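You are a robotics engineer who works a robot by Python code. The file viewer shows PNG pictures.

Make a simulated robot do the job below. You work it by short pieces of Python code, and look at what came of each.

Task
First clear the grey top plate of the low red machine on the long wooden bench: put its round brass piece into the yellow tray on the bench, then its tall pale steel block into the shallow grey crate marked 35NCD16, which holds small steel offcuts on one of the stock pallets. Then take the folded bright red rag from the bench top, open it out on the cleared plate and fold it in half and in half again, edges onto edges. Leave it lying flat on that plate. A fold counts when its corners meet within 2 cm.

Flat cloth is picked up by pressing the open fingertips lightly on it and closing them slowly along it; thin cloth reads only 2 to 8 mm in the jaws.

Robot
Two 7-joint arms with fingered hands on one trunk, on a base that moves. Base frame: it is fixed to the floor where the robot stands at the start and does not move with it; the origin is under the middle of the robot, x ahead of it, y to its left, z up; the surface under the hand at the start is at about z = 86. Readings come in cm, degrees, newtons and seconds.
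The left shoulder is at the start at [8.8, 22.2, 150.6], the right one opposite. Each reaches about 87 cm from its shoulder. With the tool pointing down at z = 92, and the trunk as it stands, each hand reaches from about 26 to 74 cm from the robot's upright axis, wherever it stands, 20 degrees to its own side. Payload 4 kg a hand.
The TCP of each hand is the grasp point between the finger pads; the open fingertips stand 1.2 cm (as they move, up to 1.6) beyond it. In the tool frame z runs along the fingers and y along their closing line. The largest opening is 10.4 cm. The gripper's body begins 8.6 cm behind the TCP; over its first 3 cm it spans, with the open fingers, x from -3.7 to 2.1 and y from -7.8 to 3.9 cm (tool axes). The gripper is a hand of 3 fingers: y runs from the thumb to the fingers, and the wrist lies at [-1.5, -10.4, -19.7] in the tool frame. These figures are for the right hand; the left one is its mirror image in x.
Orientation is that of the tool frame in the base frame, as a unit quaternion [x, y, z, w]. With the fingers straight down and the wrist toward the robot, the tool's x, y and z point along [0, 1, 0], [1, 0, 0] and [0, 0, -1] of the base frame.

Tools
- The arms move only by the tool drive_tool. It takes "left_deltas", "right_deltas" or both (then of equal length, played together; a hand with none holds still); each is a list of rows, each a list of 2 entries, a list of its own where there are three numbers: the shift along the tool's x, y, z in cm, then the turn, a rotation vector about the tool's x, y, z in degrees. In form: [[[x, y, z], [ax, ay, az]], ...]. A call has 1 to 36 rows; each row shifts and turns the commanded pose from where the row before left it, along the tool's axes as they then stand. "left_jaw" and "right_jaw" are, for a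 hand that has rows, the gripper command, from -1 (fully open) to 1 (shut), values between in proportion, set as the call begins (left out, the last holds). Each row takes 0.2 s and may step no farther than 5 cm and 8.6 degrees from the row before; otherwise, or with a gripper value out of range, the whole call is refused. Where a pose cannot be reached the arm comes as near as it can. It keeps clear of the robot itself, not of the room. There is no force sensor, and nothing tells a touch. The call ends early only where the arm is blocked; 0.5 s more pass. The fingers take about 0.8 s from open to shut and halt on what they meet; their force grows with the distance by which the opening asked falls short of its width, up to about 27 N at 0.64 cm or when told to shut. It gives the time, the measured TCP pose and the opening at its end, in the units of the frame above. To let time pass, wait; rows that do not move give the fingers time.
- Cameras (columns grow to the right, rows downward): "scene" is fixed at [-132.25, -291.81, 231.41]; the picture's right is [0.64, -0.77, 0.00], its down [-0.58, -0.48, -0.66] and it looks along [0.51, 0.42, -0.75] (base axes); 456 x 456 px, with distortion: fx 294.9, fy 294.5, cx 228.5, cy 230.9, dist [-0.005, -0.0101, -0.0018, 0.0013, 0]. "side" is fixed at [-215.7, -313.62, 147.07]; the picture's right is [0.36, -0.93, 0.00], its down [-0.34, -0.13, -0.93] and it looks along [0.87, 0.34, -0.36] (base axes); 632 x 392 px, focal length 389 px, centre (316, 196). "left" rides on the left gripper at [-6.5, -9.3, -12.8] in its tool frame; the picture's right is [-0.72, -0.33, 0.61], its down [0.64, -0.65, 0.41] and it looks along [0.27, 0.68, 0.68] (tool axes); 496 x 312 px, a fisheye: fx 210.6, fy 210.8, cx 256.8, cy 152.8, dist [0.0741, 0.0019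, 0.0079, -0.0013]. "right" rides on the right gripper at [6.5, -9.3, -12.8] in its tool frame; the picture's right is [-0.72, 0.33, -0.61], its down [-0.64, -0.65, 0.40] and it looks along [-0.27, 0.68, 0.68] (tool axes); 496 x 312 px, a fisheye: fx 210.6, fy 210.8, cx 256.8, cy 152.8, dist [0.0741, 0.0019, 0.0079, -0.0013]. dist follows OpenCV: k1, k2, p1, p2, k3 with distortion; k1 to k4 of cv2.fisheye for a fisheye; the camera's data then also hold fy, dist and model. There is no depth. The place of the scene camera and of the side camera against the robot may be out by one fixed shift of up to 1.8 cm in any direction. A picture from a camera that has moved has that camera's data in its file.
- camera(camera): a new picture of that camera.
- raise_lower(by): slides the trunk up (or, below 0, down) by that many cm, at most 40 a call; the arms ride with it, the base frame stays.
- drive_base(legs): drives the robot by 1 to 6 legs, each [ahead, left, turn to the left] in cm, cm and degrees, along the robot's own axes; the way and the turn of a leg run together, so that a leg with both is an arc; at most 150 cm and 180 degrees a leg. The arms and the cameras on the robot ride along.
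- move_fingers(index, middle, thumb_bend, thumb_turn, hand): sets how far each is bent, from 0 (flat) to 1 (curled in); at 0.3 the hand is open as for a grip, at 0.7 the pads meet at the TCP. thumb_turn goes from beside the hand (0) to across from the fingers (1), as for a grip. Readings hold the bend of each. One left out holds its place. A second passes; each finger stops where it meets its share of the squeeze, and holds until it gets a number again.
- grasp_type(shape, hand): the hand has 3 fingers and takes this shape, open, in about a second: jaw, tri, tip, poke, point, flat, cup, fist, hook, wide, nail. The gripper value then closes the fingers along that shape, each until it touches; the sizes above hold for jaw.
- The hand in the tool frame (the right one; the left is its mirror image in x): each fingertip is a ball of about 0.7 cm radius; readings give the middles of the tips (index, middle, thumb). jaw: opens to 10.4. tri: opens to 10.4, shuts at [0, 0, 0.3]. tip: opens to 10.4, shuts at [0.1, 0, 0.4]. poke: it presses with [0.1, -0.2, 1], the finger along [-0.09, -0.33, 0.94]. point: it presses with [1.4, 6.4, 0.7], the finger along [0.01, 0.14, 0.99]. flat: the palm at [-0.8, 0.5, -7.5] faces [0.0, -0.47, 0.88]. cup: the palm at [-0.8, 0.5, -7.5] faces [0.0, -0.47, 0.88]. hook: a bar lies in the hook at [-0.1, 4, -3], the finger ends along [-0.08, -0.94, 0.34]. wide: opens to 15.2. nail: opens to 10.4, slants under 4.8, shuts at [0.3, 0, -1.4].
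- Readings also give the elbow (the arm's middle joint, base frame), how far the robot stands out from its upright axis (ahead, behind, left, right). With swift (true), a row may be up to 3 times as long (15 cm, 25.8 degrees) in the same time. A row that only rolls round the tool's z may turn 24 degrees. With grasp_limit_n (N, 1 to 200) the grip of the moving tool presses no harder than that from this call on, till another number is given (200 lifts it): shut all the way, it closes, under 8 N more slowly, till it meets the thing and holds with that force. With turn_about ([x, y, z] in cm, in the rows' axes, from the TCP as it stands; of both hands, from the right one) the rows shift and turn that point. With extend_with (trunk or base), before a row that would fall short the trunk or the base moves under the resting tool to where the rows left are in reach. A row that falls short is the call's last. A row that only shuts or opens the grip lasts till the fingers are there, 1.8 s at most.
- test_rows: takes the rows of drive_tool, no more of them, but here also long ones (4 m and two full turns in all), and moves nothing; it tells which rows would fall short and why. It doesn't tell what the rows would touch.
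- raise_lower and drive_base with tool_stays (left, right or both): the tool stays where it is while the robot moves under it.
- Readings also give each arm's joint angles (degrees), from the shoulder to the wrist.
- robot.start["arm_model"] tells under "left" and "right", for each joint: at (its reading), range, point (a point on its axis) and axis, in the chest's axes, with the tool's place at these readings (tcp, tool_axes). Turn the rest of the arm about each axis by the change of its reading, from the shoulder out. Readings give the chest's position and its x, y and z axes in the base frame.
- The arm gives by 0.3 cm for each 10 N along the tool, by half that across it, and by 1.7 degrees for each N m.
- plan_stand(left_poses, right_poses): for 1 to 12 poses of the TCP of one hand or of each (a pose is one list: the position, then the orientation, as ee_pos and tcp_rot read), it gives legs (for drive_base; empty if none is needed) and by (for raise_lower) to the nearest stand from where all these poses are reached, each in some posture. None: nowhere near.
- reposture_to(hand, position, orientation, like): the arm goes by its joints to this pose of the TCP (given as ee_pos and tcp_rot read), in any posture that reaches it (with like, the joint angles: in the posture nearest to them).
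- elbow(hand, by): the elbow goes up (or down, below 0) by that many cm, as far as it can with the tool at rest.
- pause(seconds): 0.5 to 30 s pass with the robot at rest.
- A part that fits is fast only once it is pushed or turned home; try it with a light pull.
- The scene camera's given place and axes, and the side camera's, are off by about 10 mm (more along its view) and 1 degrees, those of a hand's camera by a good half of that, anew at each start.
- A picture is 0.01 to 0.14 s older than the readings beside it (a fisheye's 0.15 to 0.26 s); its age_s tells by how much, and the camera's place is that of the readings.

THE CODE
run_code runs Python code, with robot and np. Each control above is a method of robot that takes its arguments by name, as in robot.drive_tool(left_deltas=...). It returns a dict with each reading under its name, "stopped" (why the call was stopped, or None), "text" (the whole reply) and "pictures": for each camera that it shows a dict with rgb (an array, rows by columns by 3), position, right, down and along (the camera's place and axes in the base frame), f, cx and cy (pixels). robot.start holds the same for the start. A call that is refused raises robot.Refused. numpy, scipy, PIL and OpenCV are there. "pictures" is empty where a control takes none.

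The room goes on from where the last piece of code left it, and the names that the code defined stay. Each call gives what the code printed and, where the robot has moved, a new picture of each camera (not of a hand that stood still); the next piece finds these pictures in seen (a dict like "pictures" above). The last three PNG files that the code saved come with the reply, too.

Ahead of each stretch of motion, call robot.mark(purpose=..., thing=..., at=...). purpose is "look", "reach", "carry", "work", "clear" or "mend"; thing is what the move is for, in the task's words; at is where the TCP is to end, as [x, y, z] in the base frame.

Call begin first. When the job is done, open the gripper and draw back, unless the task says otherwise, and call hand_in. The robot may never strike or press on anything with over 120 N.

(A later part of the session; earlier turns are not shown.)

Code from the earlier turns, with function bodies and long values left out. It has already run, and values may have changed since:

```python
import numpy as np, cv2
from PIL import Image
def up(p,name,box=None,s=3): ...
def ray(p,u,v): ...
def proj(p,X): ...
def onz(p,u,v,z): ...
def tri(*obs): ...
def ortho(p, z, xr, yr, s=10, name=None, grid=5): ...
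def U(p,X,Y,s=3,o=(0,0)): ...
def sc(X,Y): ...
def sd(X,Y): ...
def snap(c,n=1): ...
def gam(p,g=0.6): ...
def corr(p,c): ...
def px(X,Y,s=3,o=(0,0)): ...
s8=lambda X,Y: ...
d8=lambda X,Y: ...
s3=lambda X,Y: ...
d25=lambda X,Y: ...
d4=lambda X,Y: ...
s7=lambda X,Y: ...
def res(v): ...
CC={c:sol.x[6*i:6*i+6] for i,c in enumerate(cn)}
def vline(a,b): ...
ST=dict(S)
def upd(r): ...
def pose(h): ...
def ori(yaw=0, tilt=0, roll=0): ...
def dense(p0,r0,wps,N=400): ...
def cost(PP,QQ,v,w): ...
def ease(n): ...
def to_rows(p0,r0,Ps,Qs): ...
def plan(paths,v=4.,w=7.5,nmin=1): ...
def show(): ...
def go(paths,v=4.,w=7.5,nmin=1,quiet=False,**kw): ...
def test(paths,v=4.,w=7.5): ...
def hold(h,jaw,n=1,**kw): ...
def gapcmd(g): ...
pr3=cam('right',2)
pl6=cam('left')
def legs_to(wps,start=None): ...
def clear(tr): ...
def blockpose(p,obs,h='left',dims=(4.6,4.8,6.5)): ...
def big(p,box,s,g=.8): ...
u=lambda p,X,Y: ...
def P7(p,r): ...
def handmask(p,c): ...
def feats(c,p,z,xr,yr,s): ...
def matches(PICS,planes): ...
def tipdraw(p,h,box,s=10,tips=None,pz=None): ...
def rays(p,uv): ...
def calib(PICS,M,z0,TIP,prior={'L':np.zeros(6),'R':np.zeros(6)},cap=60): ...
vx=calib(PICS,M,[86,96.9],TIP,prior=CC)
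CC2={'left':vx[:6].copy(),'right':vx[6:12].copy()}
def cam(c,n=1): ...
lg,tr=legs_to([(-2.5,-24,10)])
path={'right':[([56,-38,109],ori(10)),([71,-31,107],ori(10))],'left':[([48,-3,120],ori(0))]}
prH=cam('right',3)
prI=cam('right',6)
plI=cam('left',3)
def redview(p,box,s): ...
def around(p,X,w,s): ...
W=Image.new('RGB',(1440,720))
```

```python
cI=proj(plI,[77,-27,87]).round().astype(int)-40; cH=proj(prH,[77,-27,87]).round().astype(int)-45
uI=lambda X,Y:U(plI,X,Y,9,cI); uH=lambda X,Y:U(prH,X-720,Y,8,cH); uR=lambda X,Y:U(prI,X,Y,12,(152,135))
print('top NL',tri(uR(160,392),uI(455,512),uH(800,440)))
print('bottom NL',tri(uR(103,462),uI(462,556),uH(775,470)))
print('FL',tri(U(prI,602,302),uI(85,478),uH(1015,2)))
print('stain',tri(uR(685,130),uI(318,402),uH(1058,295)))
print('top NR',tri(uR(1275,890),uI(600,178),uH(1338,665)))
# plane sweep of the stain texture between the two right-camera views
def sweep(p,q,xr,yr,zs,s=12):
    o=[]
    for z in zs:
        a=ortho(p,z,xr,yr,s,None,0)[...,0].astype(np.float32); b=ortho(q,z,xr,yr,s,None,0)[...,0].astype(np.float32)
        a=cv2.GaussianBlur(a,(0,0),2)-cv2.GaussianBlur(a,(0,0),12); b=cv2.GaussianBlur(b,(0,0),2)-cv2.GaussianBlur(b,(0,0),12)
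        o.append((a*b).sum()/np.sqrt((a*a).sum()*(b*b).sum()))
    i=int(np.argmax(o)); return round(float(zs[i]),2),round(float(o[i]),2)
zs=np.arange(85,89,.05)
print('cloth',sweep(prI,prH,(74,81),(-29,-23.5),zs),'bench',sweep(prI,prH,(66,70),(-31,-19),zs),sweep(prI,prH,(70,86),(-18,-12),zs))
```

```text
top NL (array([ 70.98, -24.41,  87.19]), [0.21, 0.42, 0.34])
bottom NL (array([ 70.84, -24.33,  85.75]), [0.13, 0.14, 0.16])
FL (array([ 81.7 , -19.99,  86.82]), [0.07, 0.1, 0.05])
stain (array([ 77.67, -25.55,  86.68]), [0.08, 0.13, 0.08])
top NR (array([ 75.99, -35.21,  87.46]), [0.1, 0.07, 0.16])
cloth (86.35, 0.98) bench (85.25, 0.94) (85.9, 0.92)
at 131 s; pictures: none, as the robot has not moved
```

```python
robot.mark(purpose='reach',thing='folded bright red rag',at=[74.8,-25.8,87.8])
oP=ori(-23)
r=go({'right':[([74.5,-26.2,90.5],ori(-20)),([74.8,-25.8,87.8],oP)]},v=2.5)
def look(h='right',n=3,name='a.png',box=(170,110,330,270),s=6,other=True):
    p=cam(h,n); a=redview(p,box,s); q=None
    if other:
        o='left' if h=='right' else 'right'; q=cam(o,n); b=around(q,pose(h)[0],48,10)
        W=Image.new('RGB',(a.width+b.width,max(a.height,b.height))); W.paste(a,(0,0)); W.paste(b,(a.width,0)); a=W
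    a.save(name); return p,q
prJ,plJ=look(); print(ST['right_fingertips'])
```

```text
rows 7
left [ 47.76  -2.72 108.04] yaw,tilt,roll [-0.2  0.2 -0.1] gap 3.25 elb [20.21, 8.08, 102.33] q [31.5, 13.9, -10.2, 125.1, 15.9, -113.6, 19.5]
right [ 74.99 -25.61  87.62] yaw,tilt,roll [-22.7  -0.    0. ] gap 3.36 elb [35.97, -38.07, 110.03] q [52.7, 6.2, -16.2, 43.5, -8.3, -69.3, 58.5]
t 132.6 base [-2.01, -23.61, 9.5] trunk [-68.6, 25.4] out [80.7, 34.3, 34.2, 29.7] stopped None
[[0.63, 2.52, 0.4], [-1.17, 2.43, 0.32], [0.02, -2.47, 0.35]]
at 133 s; pictures: scene, right, side, a.png
```

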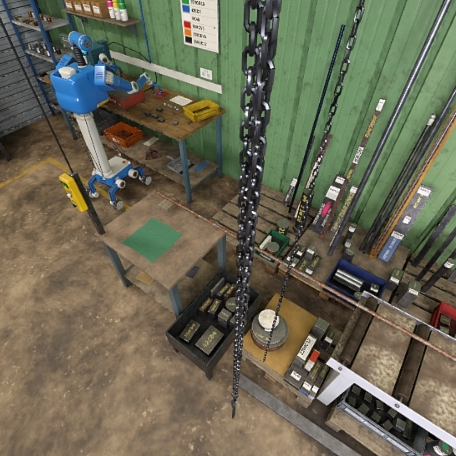

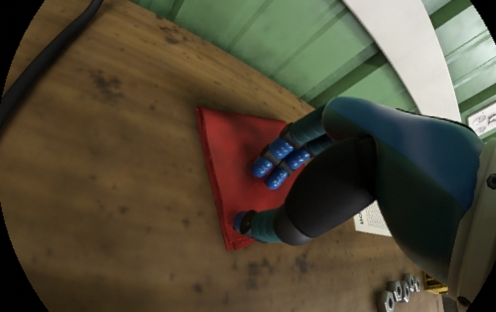

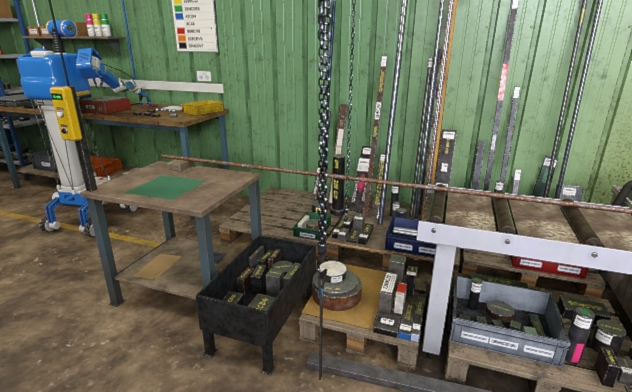

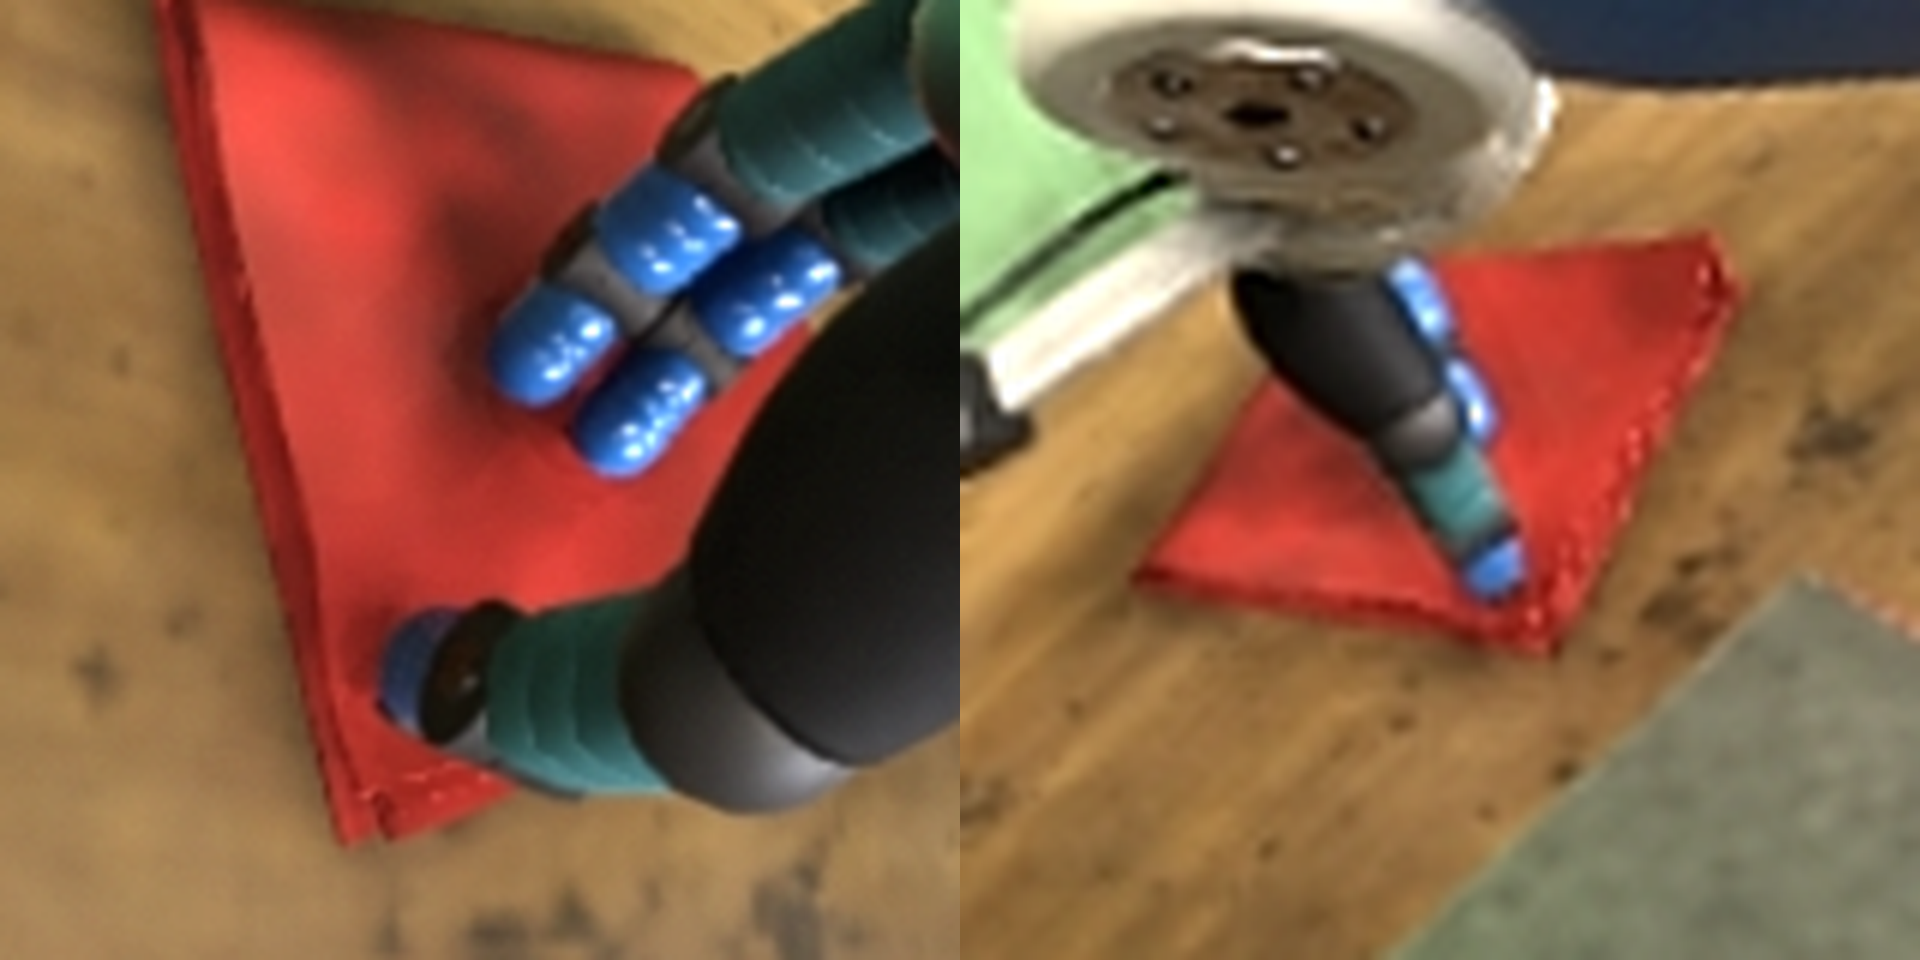

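```python
r=hold('right',gapcmd(1.8),2,grasp_limit_n=5); show()
prK,plK=look(); print(ST['right_fingertips'])
```

```text
left [ 47.77  -2.73 108.02] yaw,tilt,roll [-0.2  0.2 -0.1] gap 3.25 elb [20.21, 8.08, 102.33] q [31.5, 13.9, -10.2, 125.0, 15.9, -113.6, 19.5]
right [ 74.99 -25.64  87.61] yaw,tilt,roll [-22.7  -0.1   0.1] gap 1.88 elb [36.01, -38.28, 109.88] q [52.6, 6.2, -16.1, 43.6, -8.3, -69.3, 58.4]
t 133.9 base [-2.01, -23.61, 9.5] trunk [-68.6, 25.4] out [80.1, 34.3, 34.2, 29.7] stopped None
[[0.58, 1.57, 0.4], [-1.07, 1.6, 0.45], [0.02, -1.66, 0.31]]
at 134 s; pictures: scene, right, side, a.png
```

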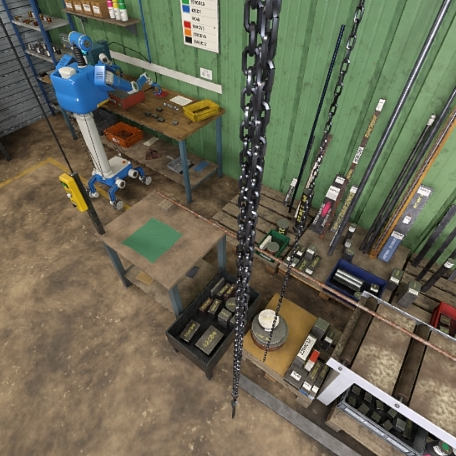

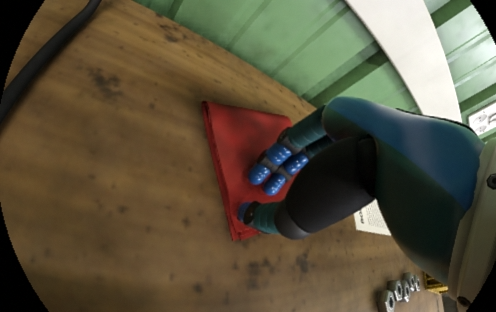

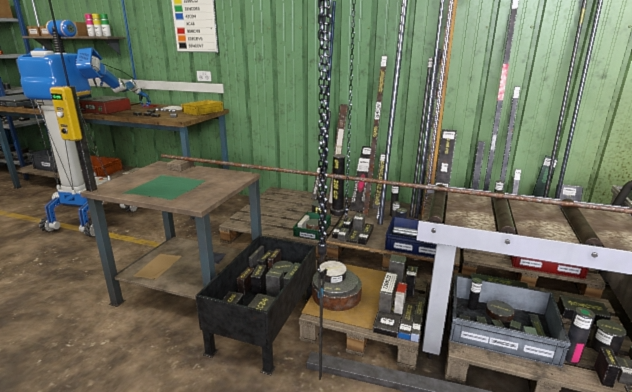

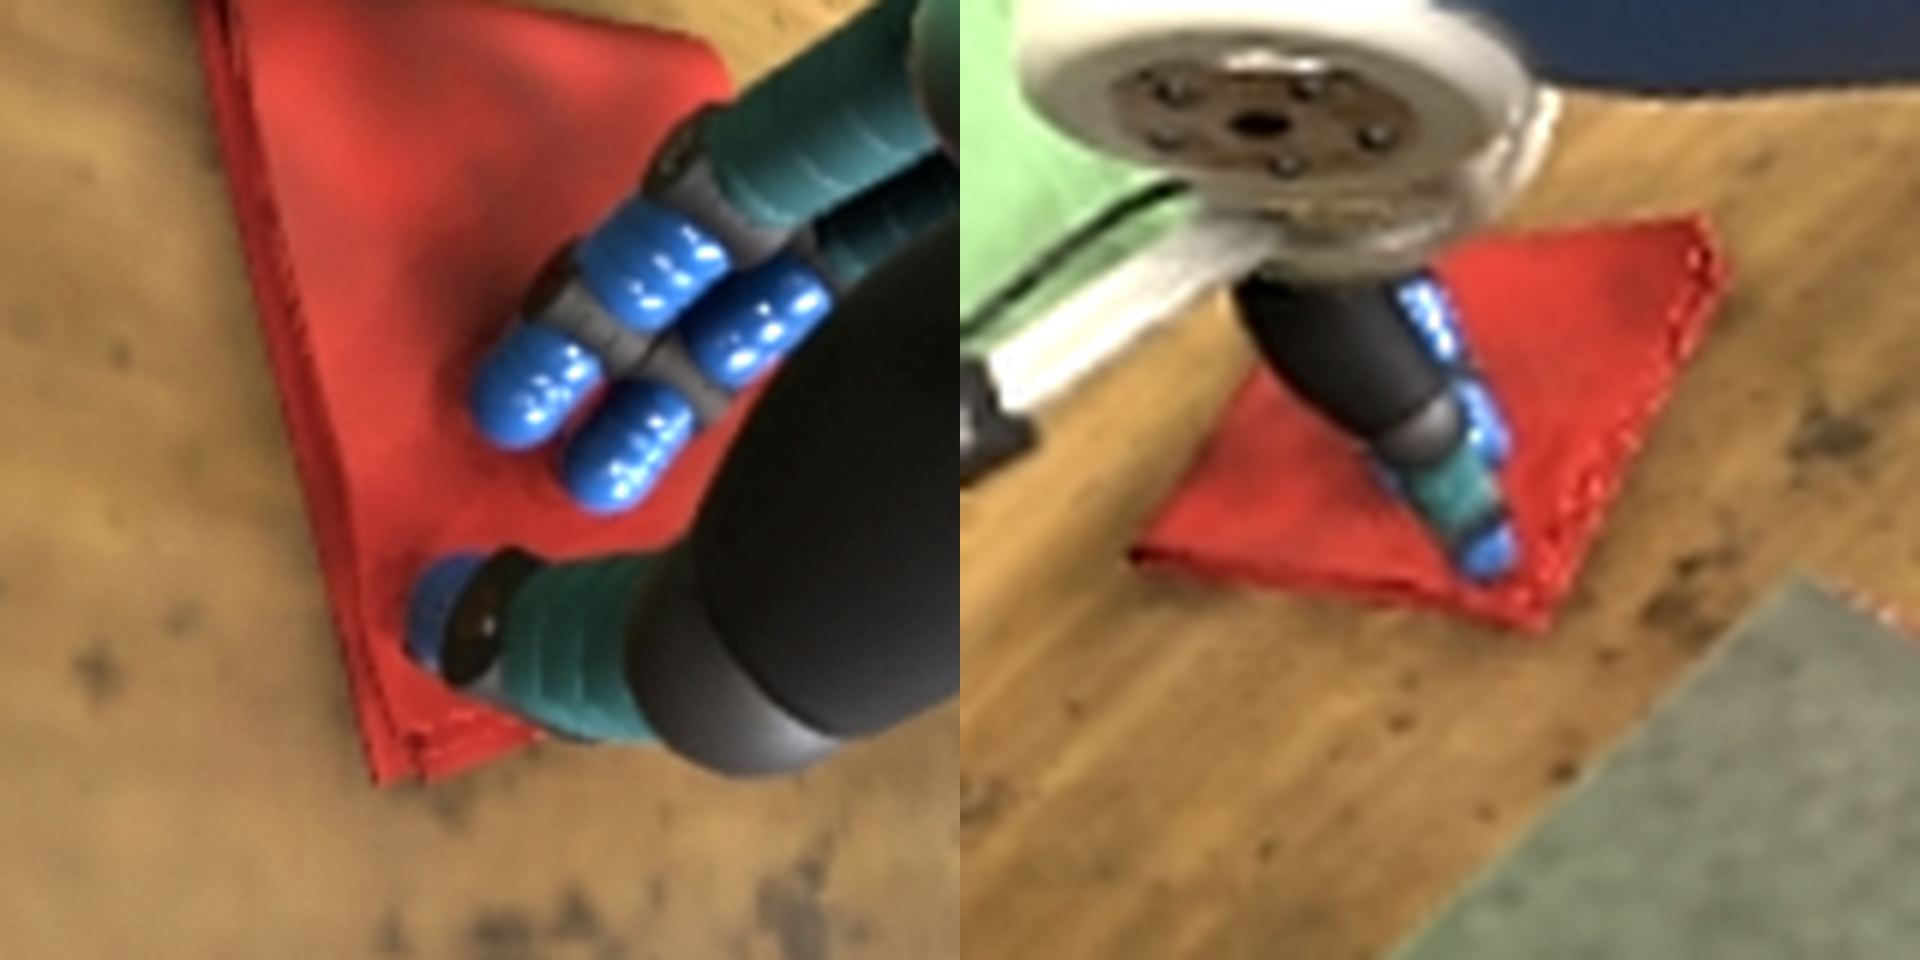

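```python
def nudge(h,d,n=1,rot=None,**kw):
    p0,r0=pose(h); v=r0.inv().apply(np.array(d,float))/n
    return upd(robot.drive_tool(**{h+'_deltas':[[v.tolist(),[0,0,0]]]*n},**kw))
nudge('right',[0,0,-0.3]); show()
prL,plL=look(name='b.png')
r=hold('right',1,1,grasp_limit_n=5); show()
prM,plM=look(); print(ST['right_fingertips'])
```

```text
left [ 47.76  -2.73 108.03] yaw,tilt,roll [-0.2  0.2 -0.1] gap 3.25 elb [20.21, 8.08, 102.33] q [31.5, 13.9, -10.2, 125.0, 15.9, -113.6, 19.5]
right [ 74.73 -25.68  87.61] yaw,tilt,roll [-22.7  -0.    0.2] gap 1.85 elb [35.76, -37.94, 110.04] q [52.5, 6.2, -16.2, 43.7, -8.4, -69.2, 58.5]
t 134.2 base [-2.01, -23.61, 9.5] trunk [-68.6, 25.4] out [80.1, 34.3, 34.2, 29.7] stopped None
left [ 47.71  -2.72 108.04] yaw,tilt,roll [-0.2  0.2 -0.1] gap 3.25 elb [20.21, 8.08, 102.33] q [31.5, 13.9, -10.2, 125.0, 15.9, -113.5, 19.5]
right [ 74.73 -25.66  87.6 ] yaw,tilt,roll [-22.7  -0.    0.2] gap 0.31 elb [36.33, -38.29, 109.94] q [52.7, 6.1, -16.1, 43.1, -8.3, -69.0, 58.5]
t 135.0 base [-2.01, -23.61, 9.5] trunk [-68.6, 25.4] out [79.8, 34.3, 34.2, 29.7] stopped None
[[0.55, 0.83, 0.59], [-1.04, 0.76, 0.33], [0.06, -1.16, 0.26]]
at 135 s; pictures: scene, right, side, b.png, a.png
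```

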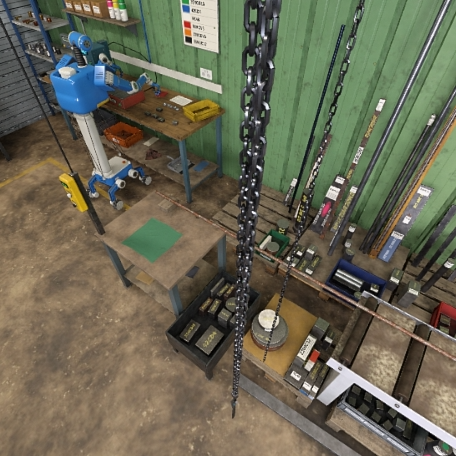

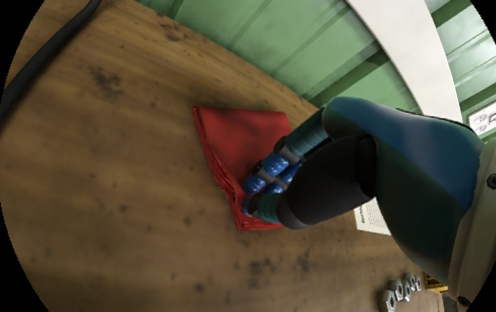

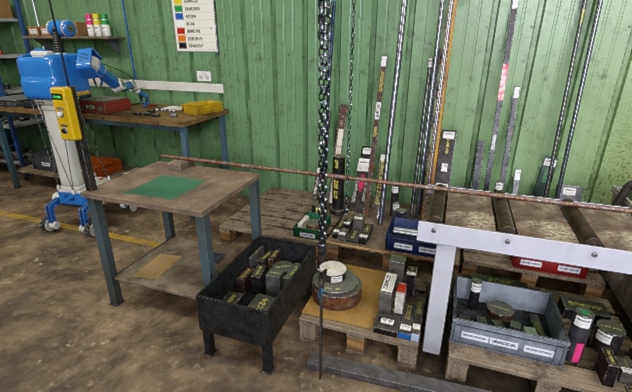

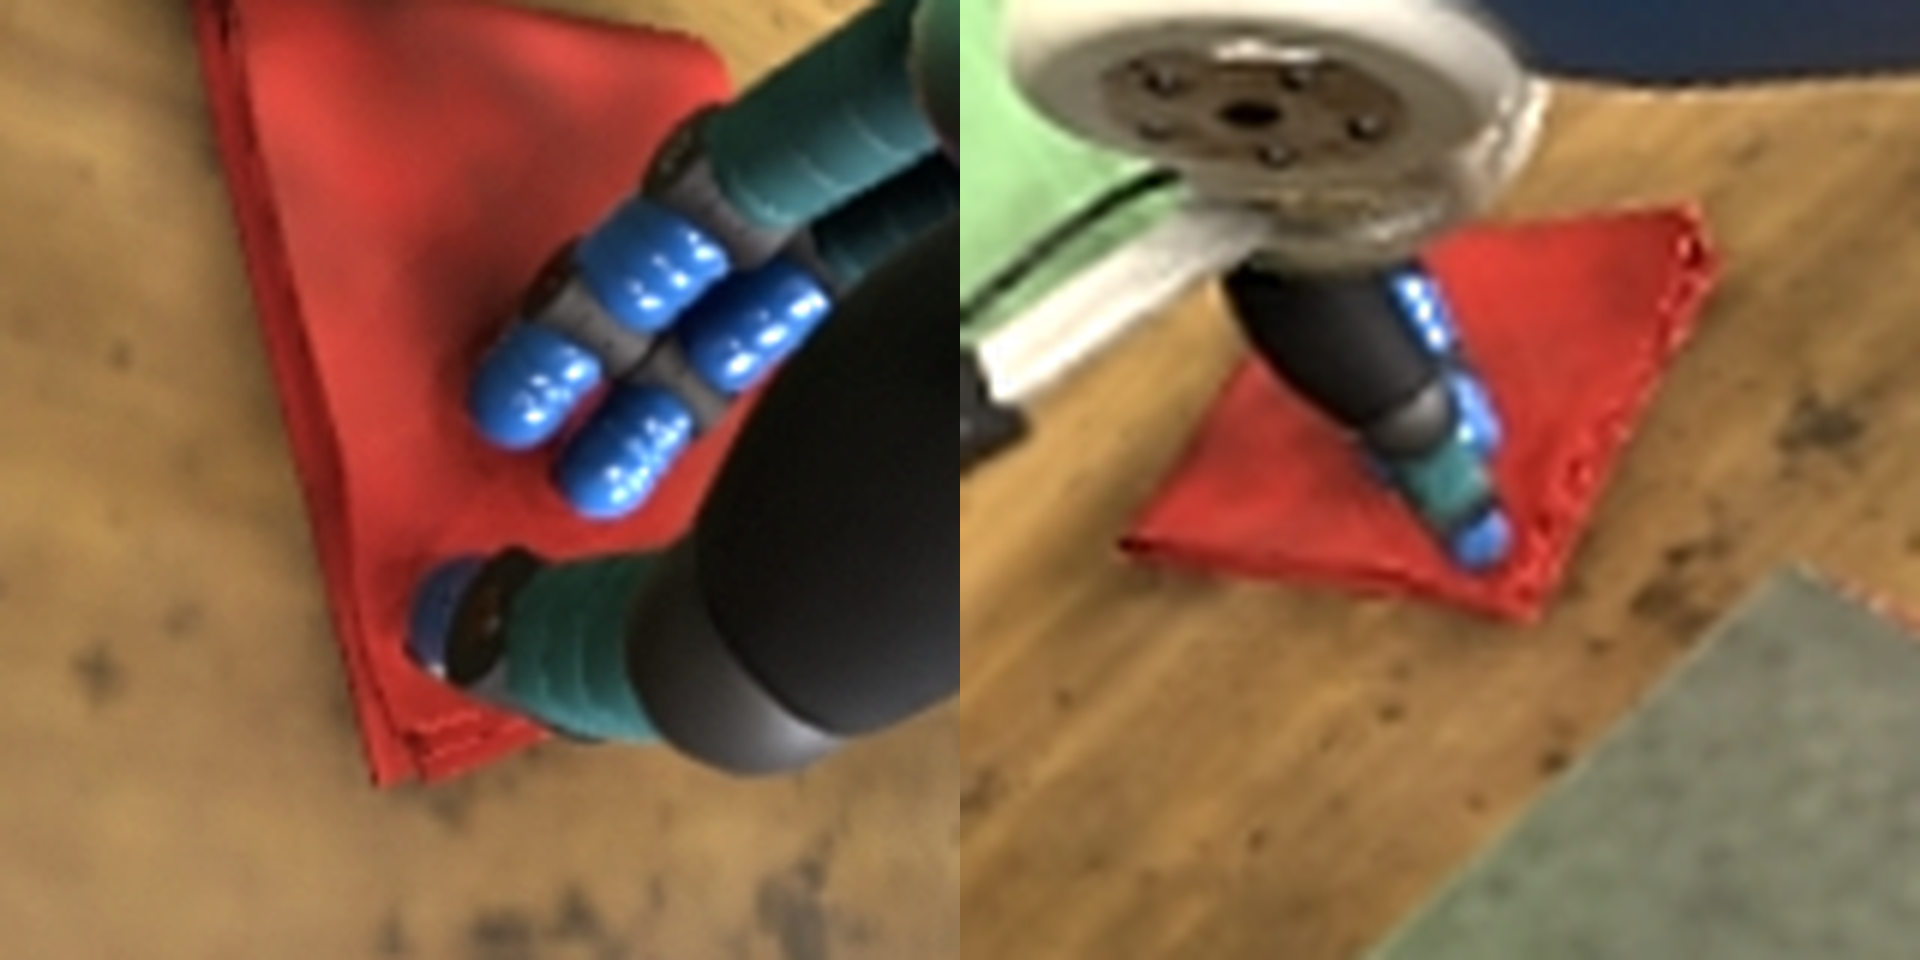

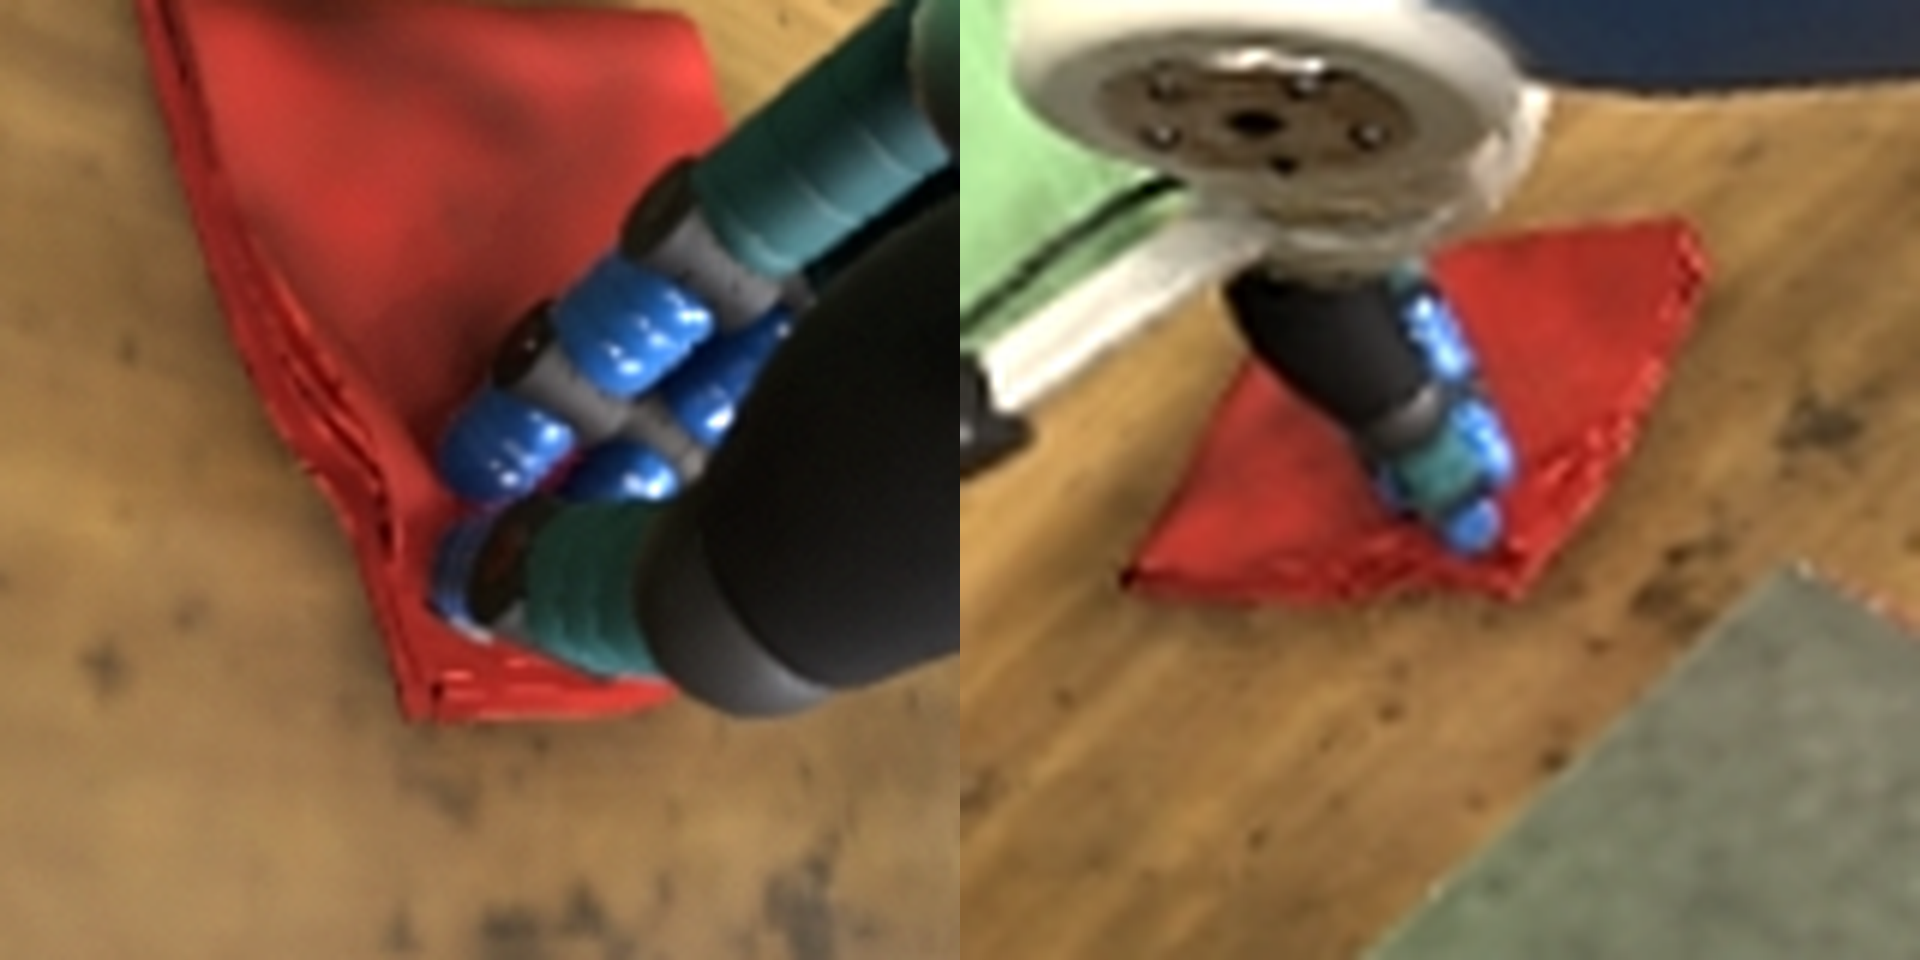

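```python
robot.mark(purpose='carry',thing='folded bright red rag',at=[45,-10,105])
nudge('right',[0,0,3],4); show()
prN,plN=look(box=(150,90,350,290),s=5); print(ST['right_fingertips'])
```

```text
left [ 47.77  -2.74 108.03] yaw,tilt,roll [-0.2  0.2 -0.1] gap 3.25 elb [20.21, 8.08, 102.33] q [31.5, 13.9, -10.2, 125.0, 15.9, -113.6, 19.5]
right [ 74.74 -25.79  90.2 ] yaw,tilt,roll [-22.7  -0.1   0.1] gap 0.0 elb [36.33, -38.66, 109.74] q [52.2, 7.1, -15.5, 49.1, -7.7, -74.0, 56.7]
t 136.6 base [-2.01, -23.61, 9.5] trunk [-68.6, 25.4] out [79.8, 34.3, 34.2, 29.7] stopped None
[[0.66, 0.16, 0.42], [-1.05, 0.32, 0.4], [-0.16, -0.95, 0.34]]
at 137 s; pictures: scene, right, side, a.png
```

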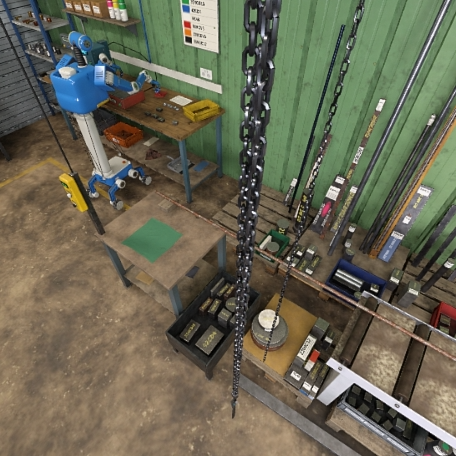

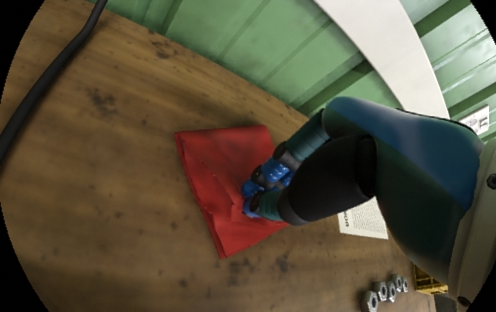

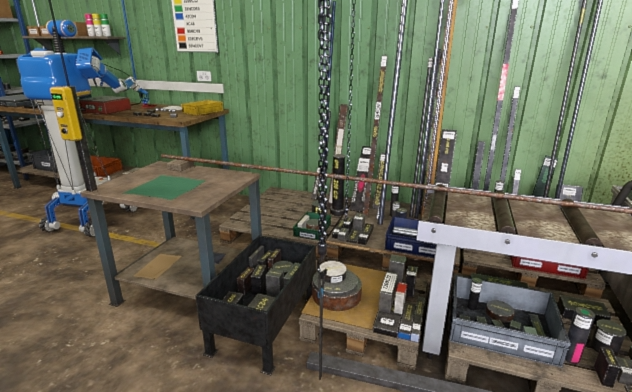

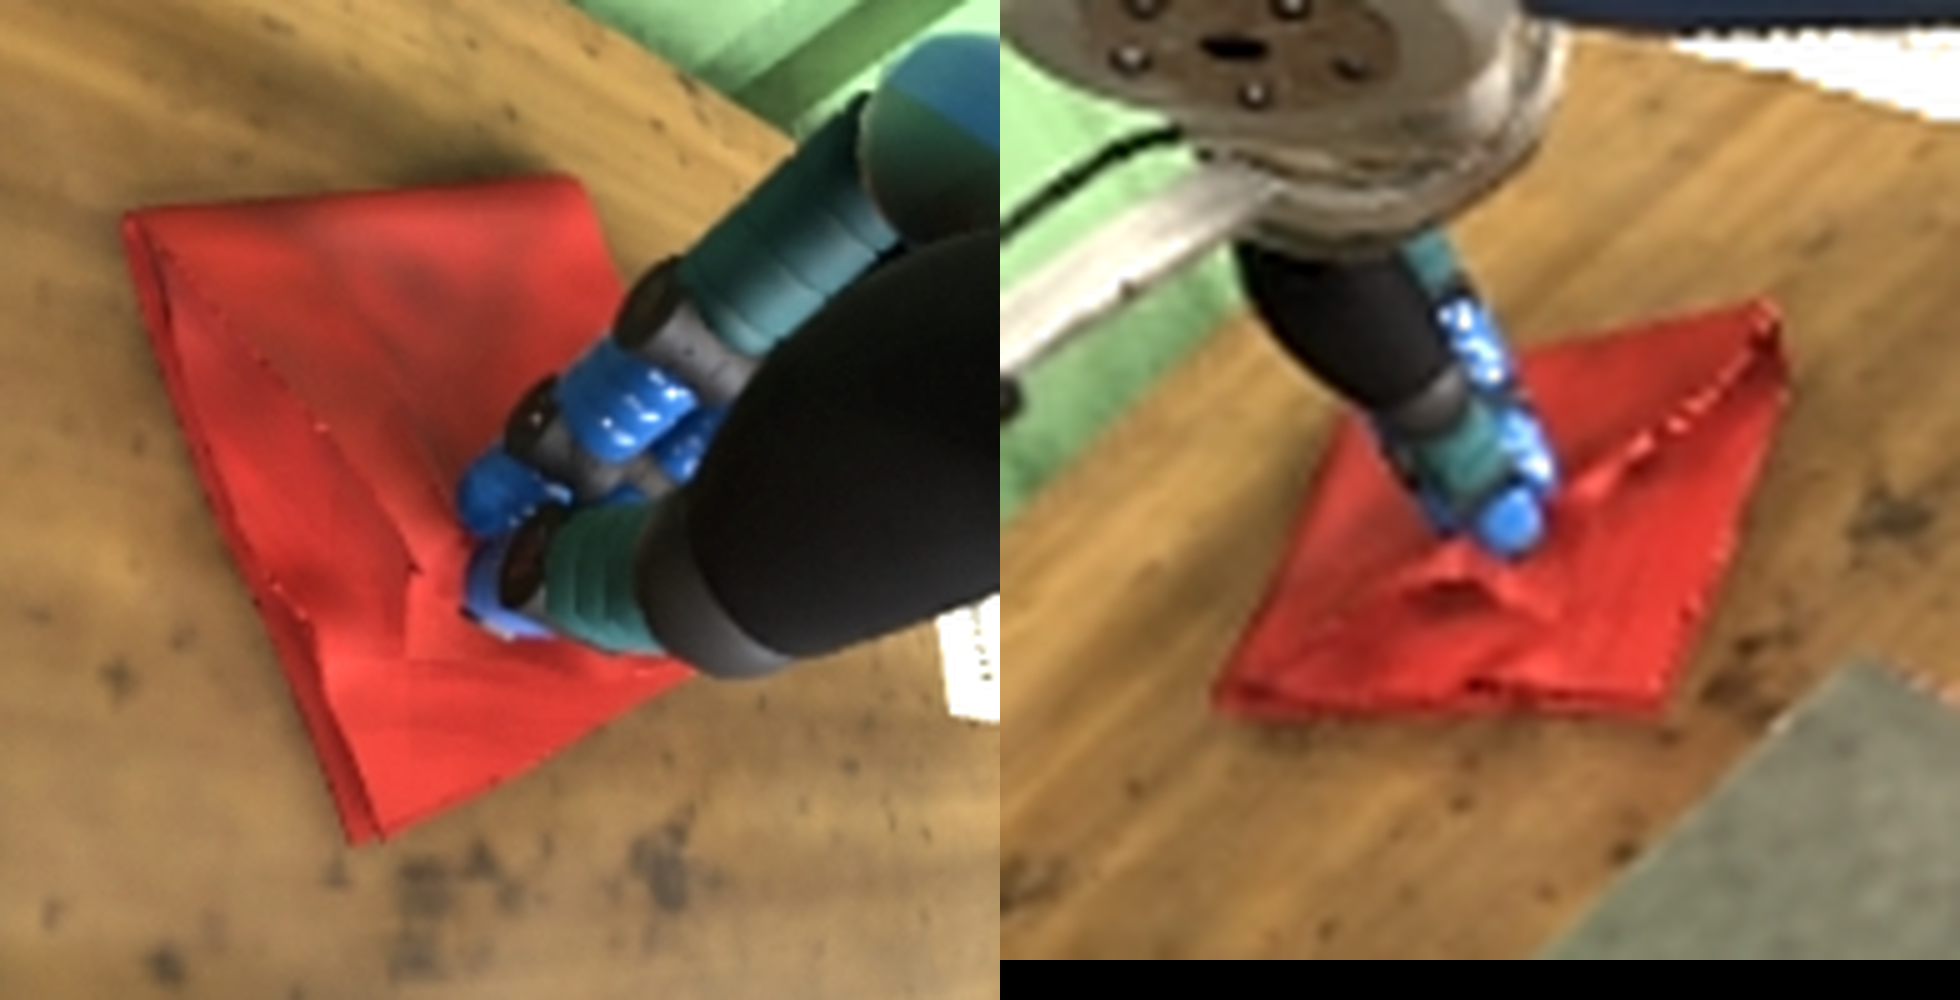

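```python
robot.mark(purpose='carry',thing='folded bright red rag',at=[48,-26,129])
r=upd(robot.raise_lower(by=20)); show(); print(ST['right_fingertips'])
prO=cam('right',2); plO=cam('left',2); up(prO,'a.png',s=2.5); up(plO,'b.png',(280,0,496,140),s=6)
```

```text
left [ 47.94  -2.69 128.03] yaw,tilt,roll [-0.2  0.2  0. ] gap 3.25 elb [20.23, 8.22, 121.97] q [31.6, 13.8, -10.2, 125.1, 15.9, -113.8, 19.5]
right [ 74.82 -25.74 110.16] yaw,tilt,roll [-22.7  -0.1   0.1] gap 0.0 elb [36.55, -38.7, 129.75] q [52.3, 7.3, -16.1, 49.2, -7.2, -74.2, 56.9]
t 139.7 base [-2.01, -23.61, 9.5] trunk [-88.6, 5.4] out [79.9, 34.3, 34.1, 29.7] stopped None
[[0.61, 0.17, 0.44], [-1.05, 0.32, 0.4], [-0.16, -0.95, 0.34]]
at 141 s; pictures: scene, right, left, side, a.png, b.png
```

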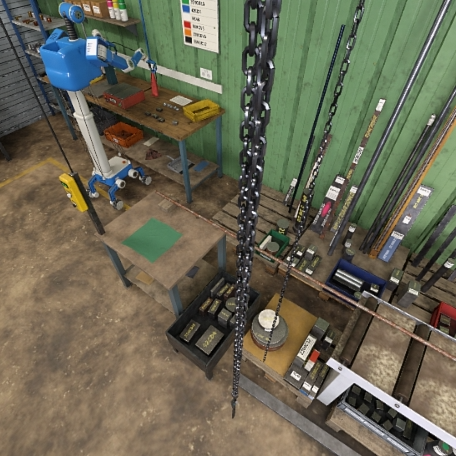

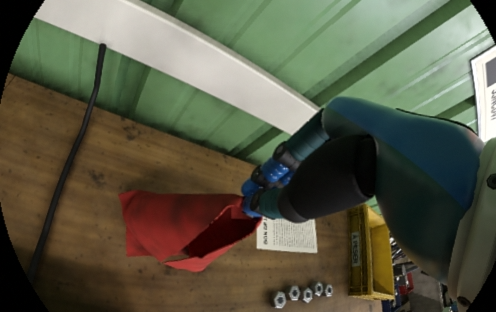

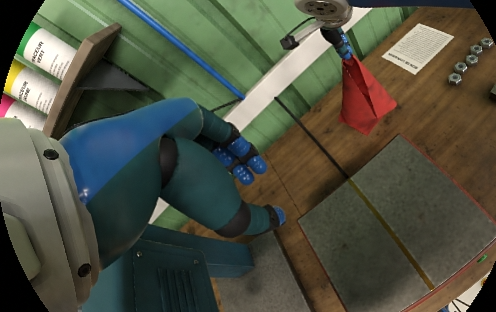

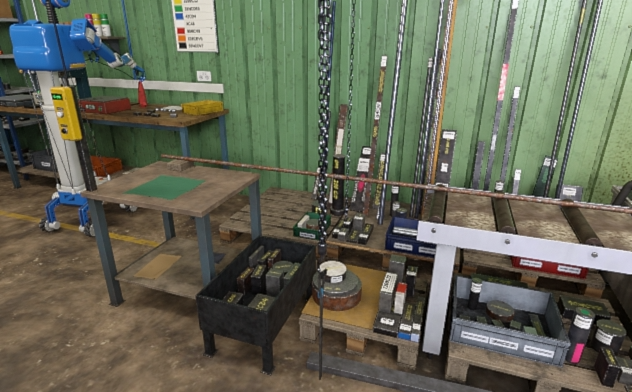

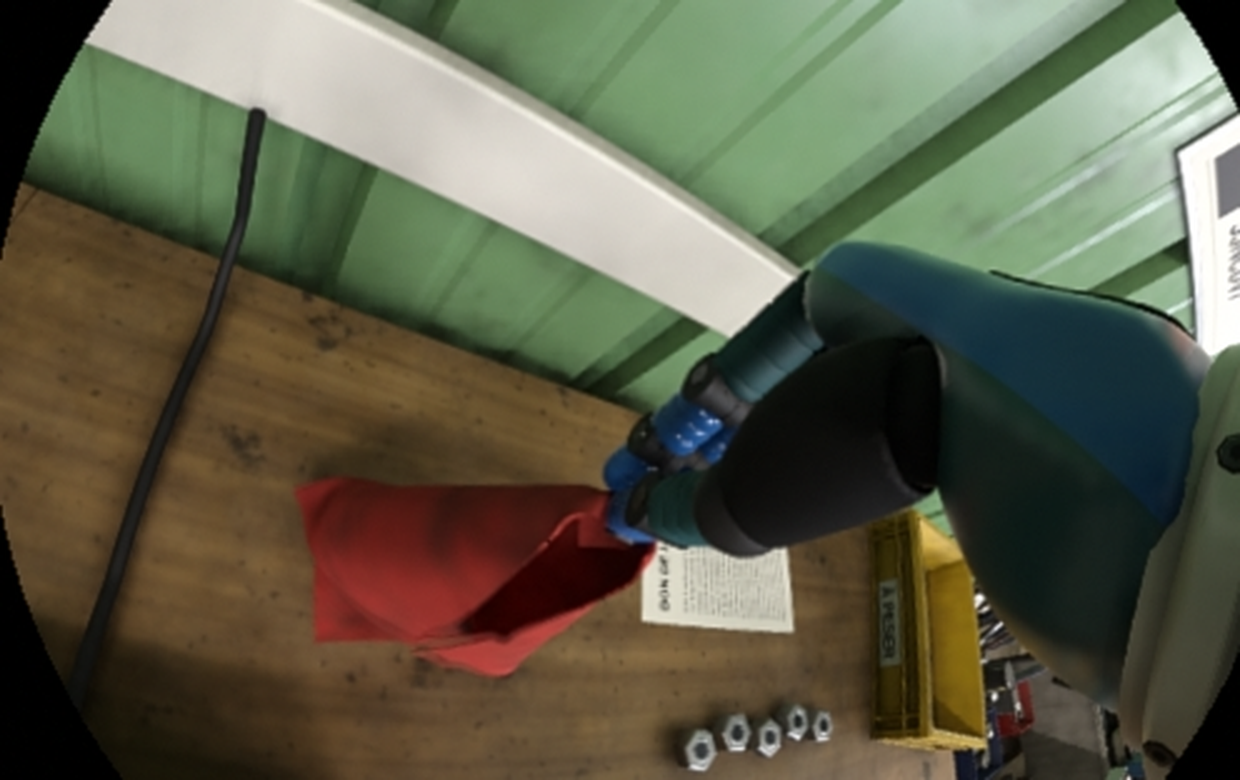

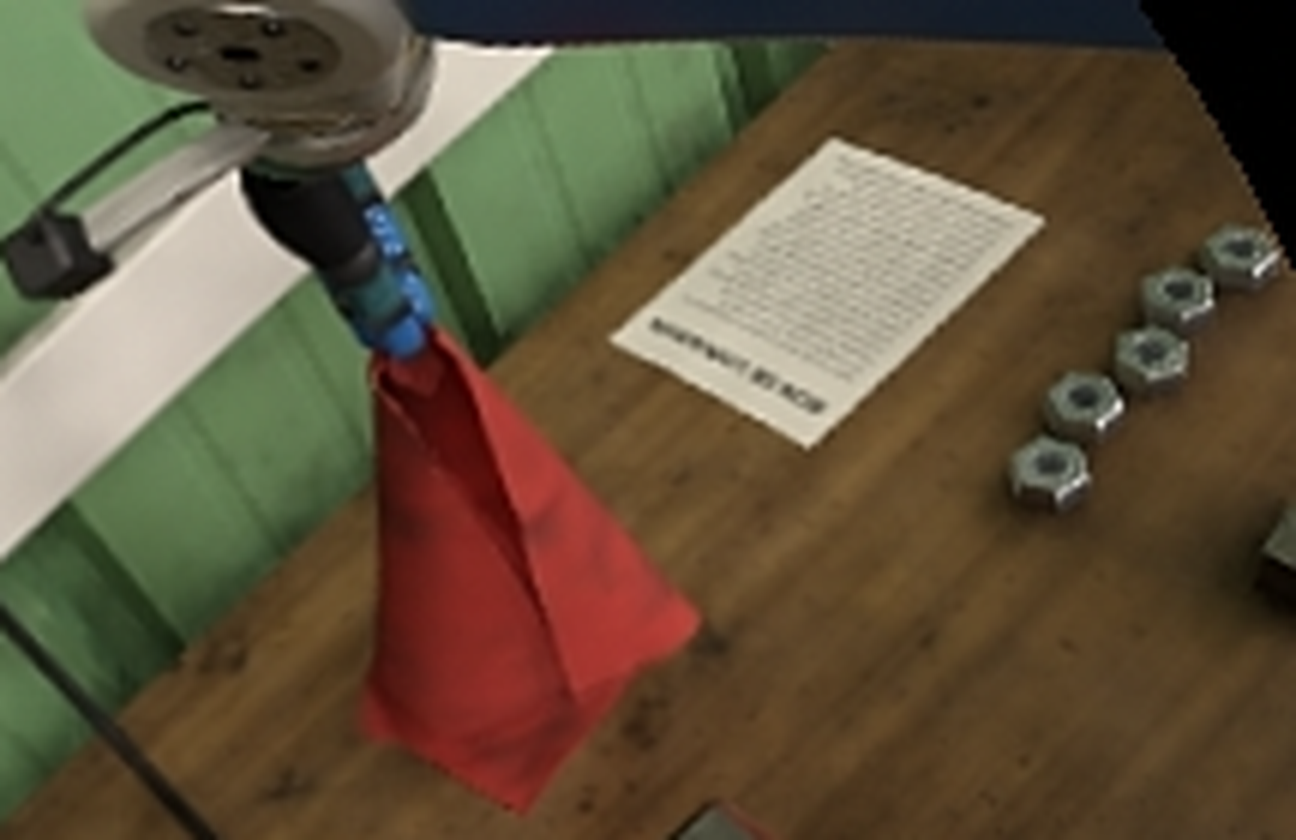

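```python
path={'right':[([72,-26,121],ori(-20)),([64,-27,129],ori(-10)),([55,-27,130],ori(0))]}
t=test(path,2.5)
if 'every row' in t['text']:
    r=go(path,v=2.5); upd(robot.pause(seconds=1))
    prP=cam('right',2); plP=cam('left',2); up(prP,'a.png',s=2.5); up(plP,'b.png',s=2.5)
    a=big(cam('scene',3),(115,40,175,110),10); b=big(cam('side',3),(100,40,160,110),10); W=Image.new('RGB',(1200,700));W.paste(a,(0,0));W.paste(b,(600,0));W.save('c.png')
```

```text
every row is in reach
right fingertips at the last pose, as now bent (base frame): [[55.1, -26.3, 129.7], [55.2, -28.0, 129.7], [54.0, -27.1, 129.7]]
rows 14
left [ 47.84  -2.71 127.96] yaw,tilt,roll [-0.2  0.2 -0.1] gap 3.25 elb [20.11, 8.09, 122.44] q [31.4, 13.8, -10.2, 125.0, 15.9, -113.5, 19.4]
right [ 54.89 -26.96 130.22] yaw,tilt,roll [-0.3 -0.1  0.1] gap 0.0 elb [35.77, -51.34, 129.44] q [44.1, 29.2, -23.7, 118.8, 23.5, -115.6, 52.6]
t 145.5 base [-2.01, -23.61, 9.5] trunk [-88.6, 5.4] out [60.0, 34.3, 34.1, 41.2] stopped None
at 151 s; pictures: scene, right, side, a.png, b.png, c.png
```

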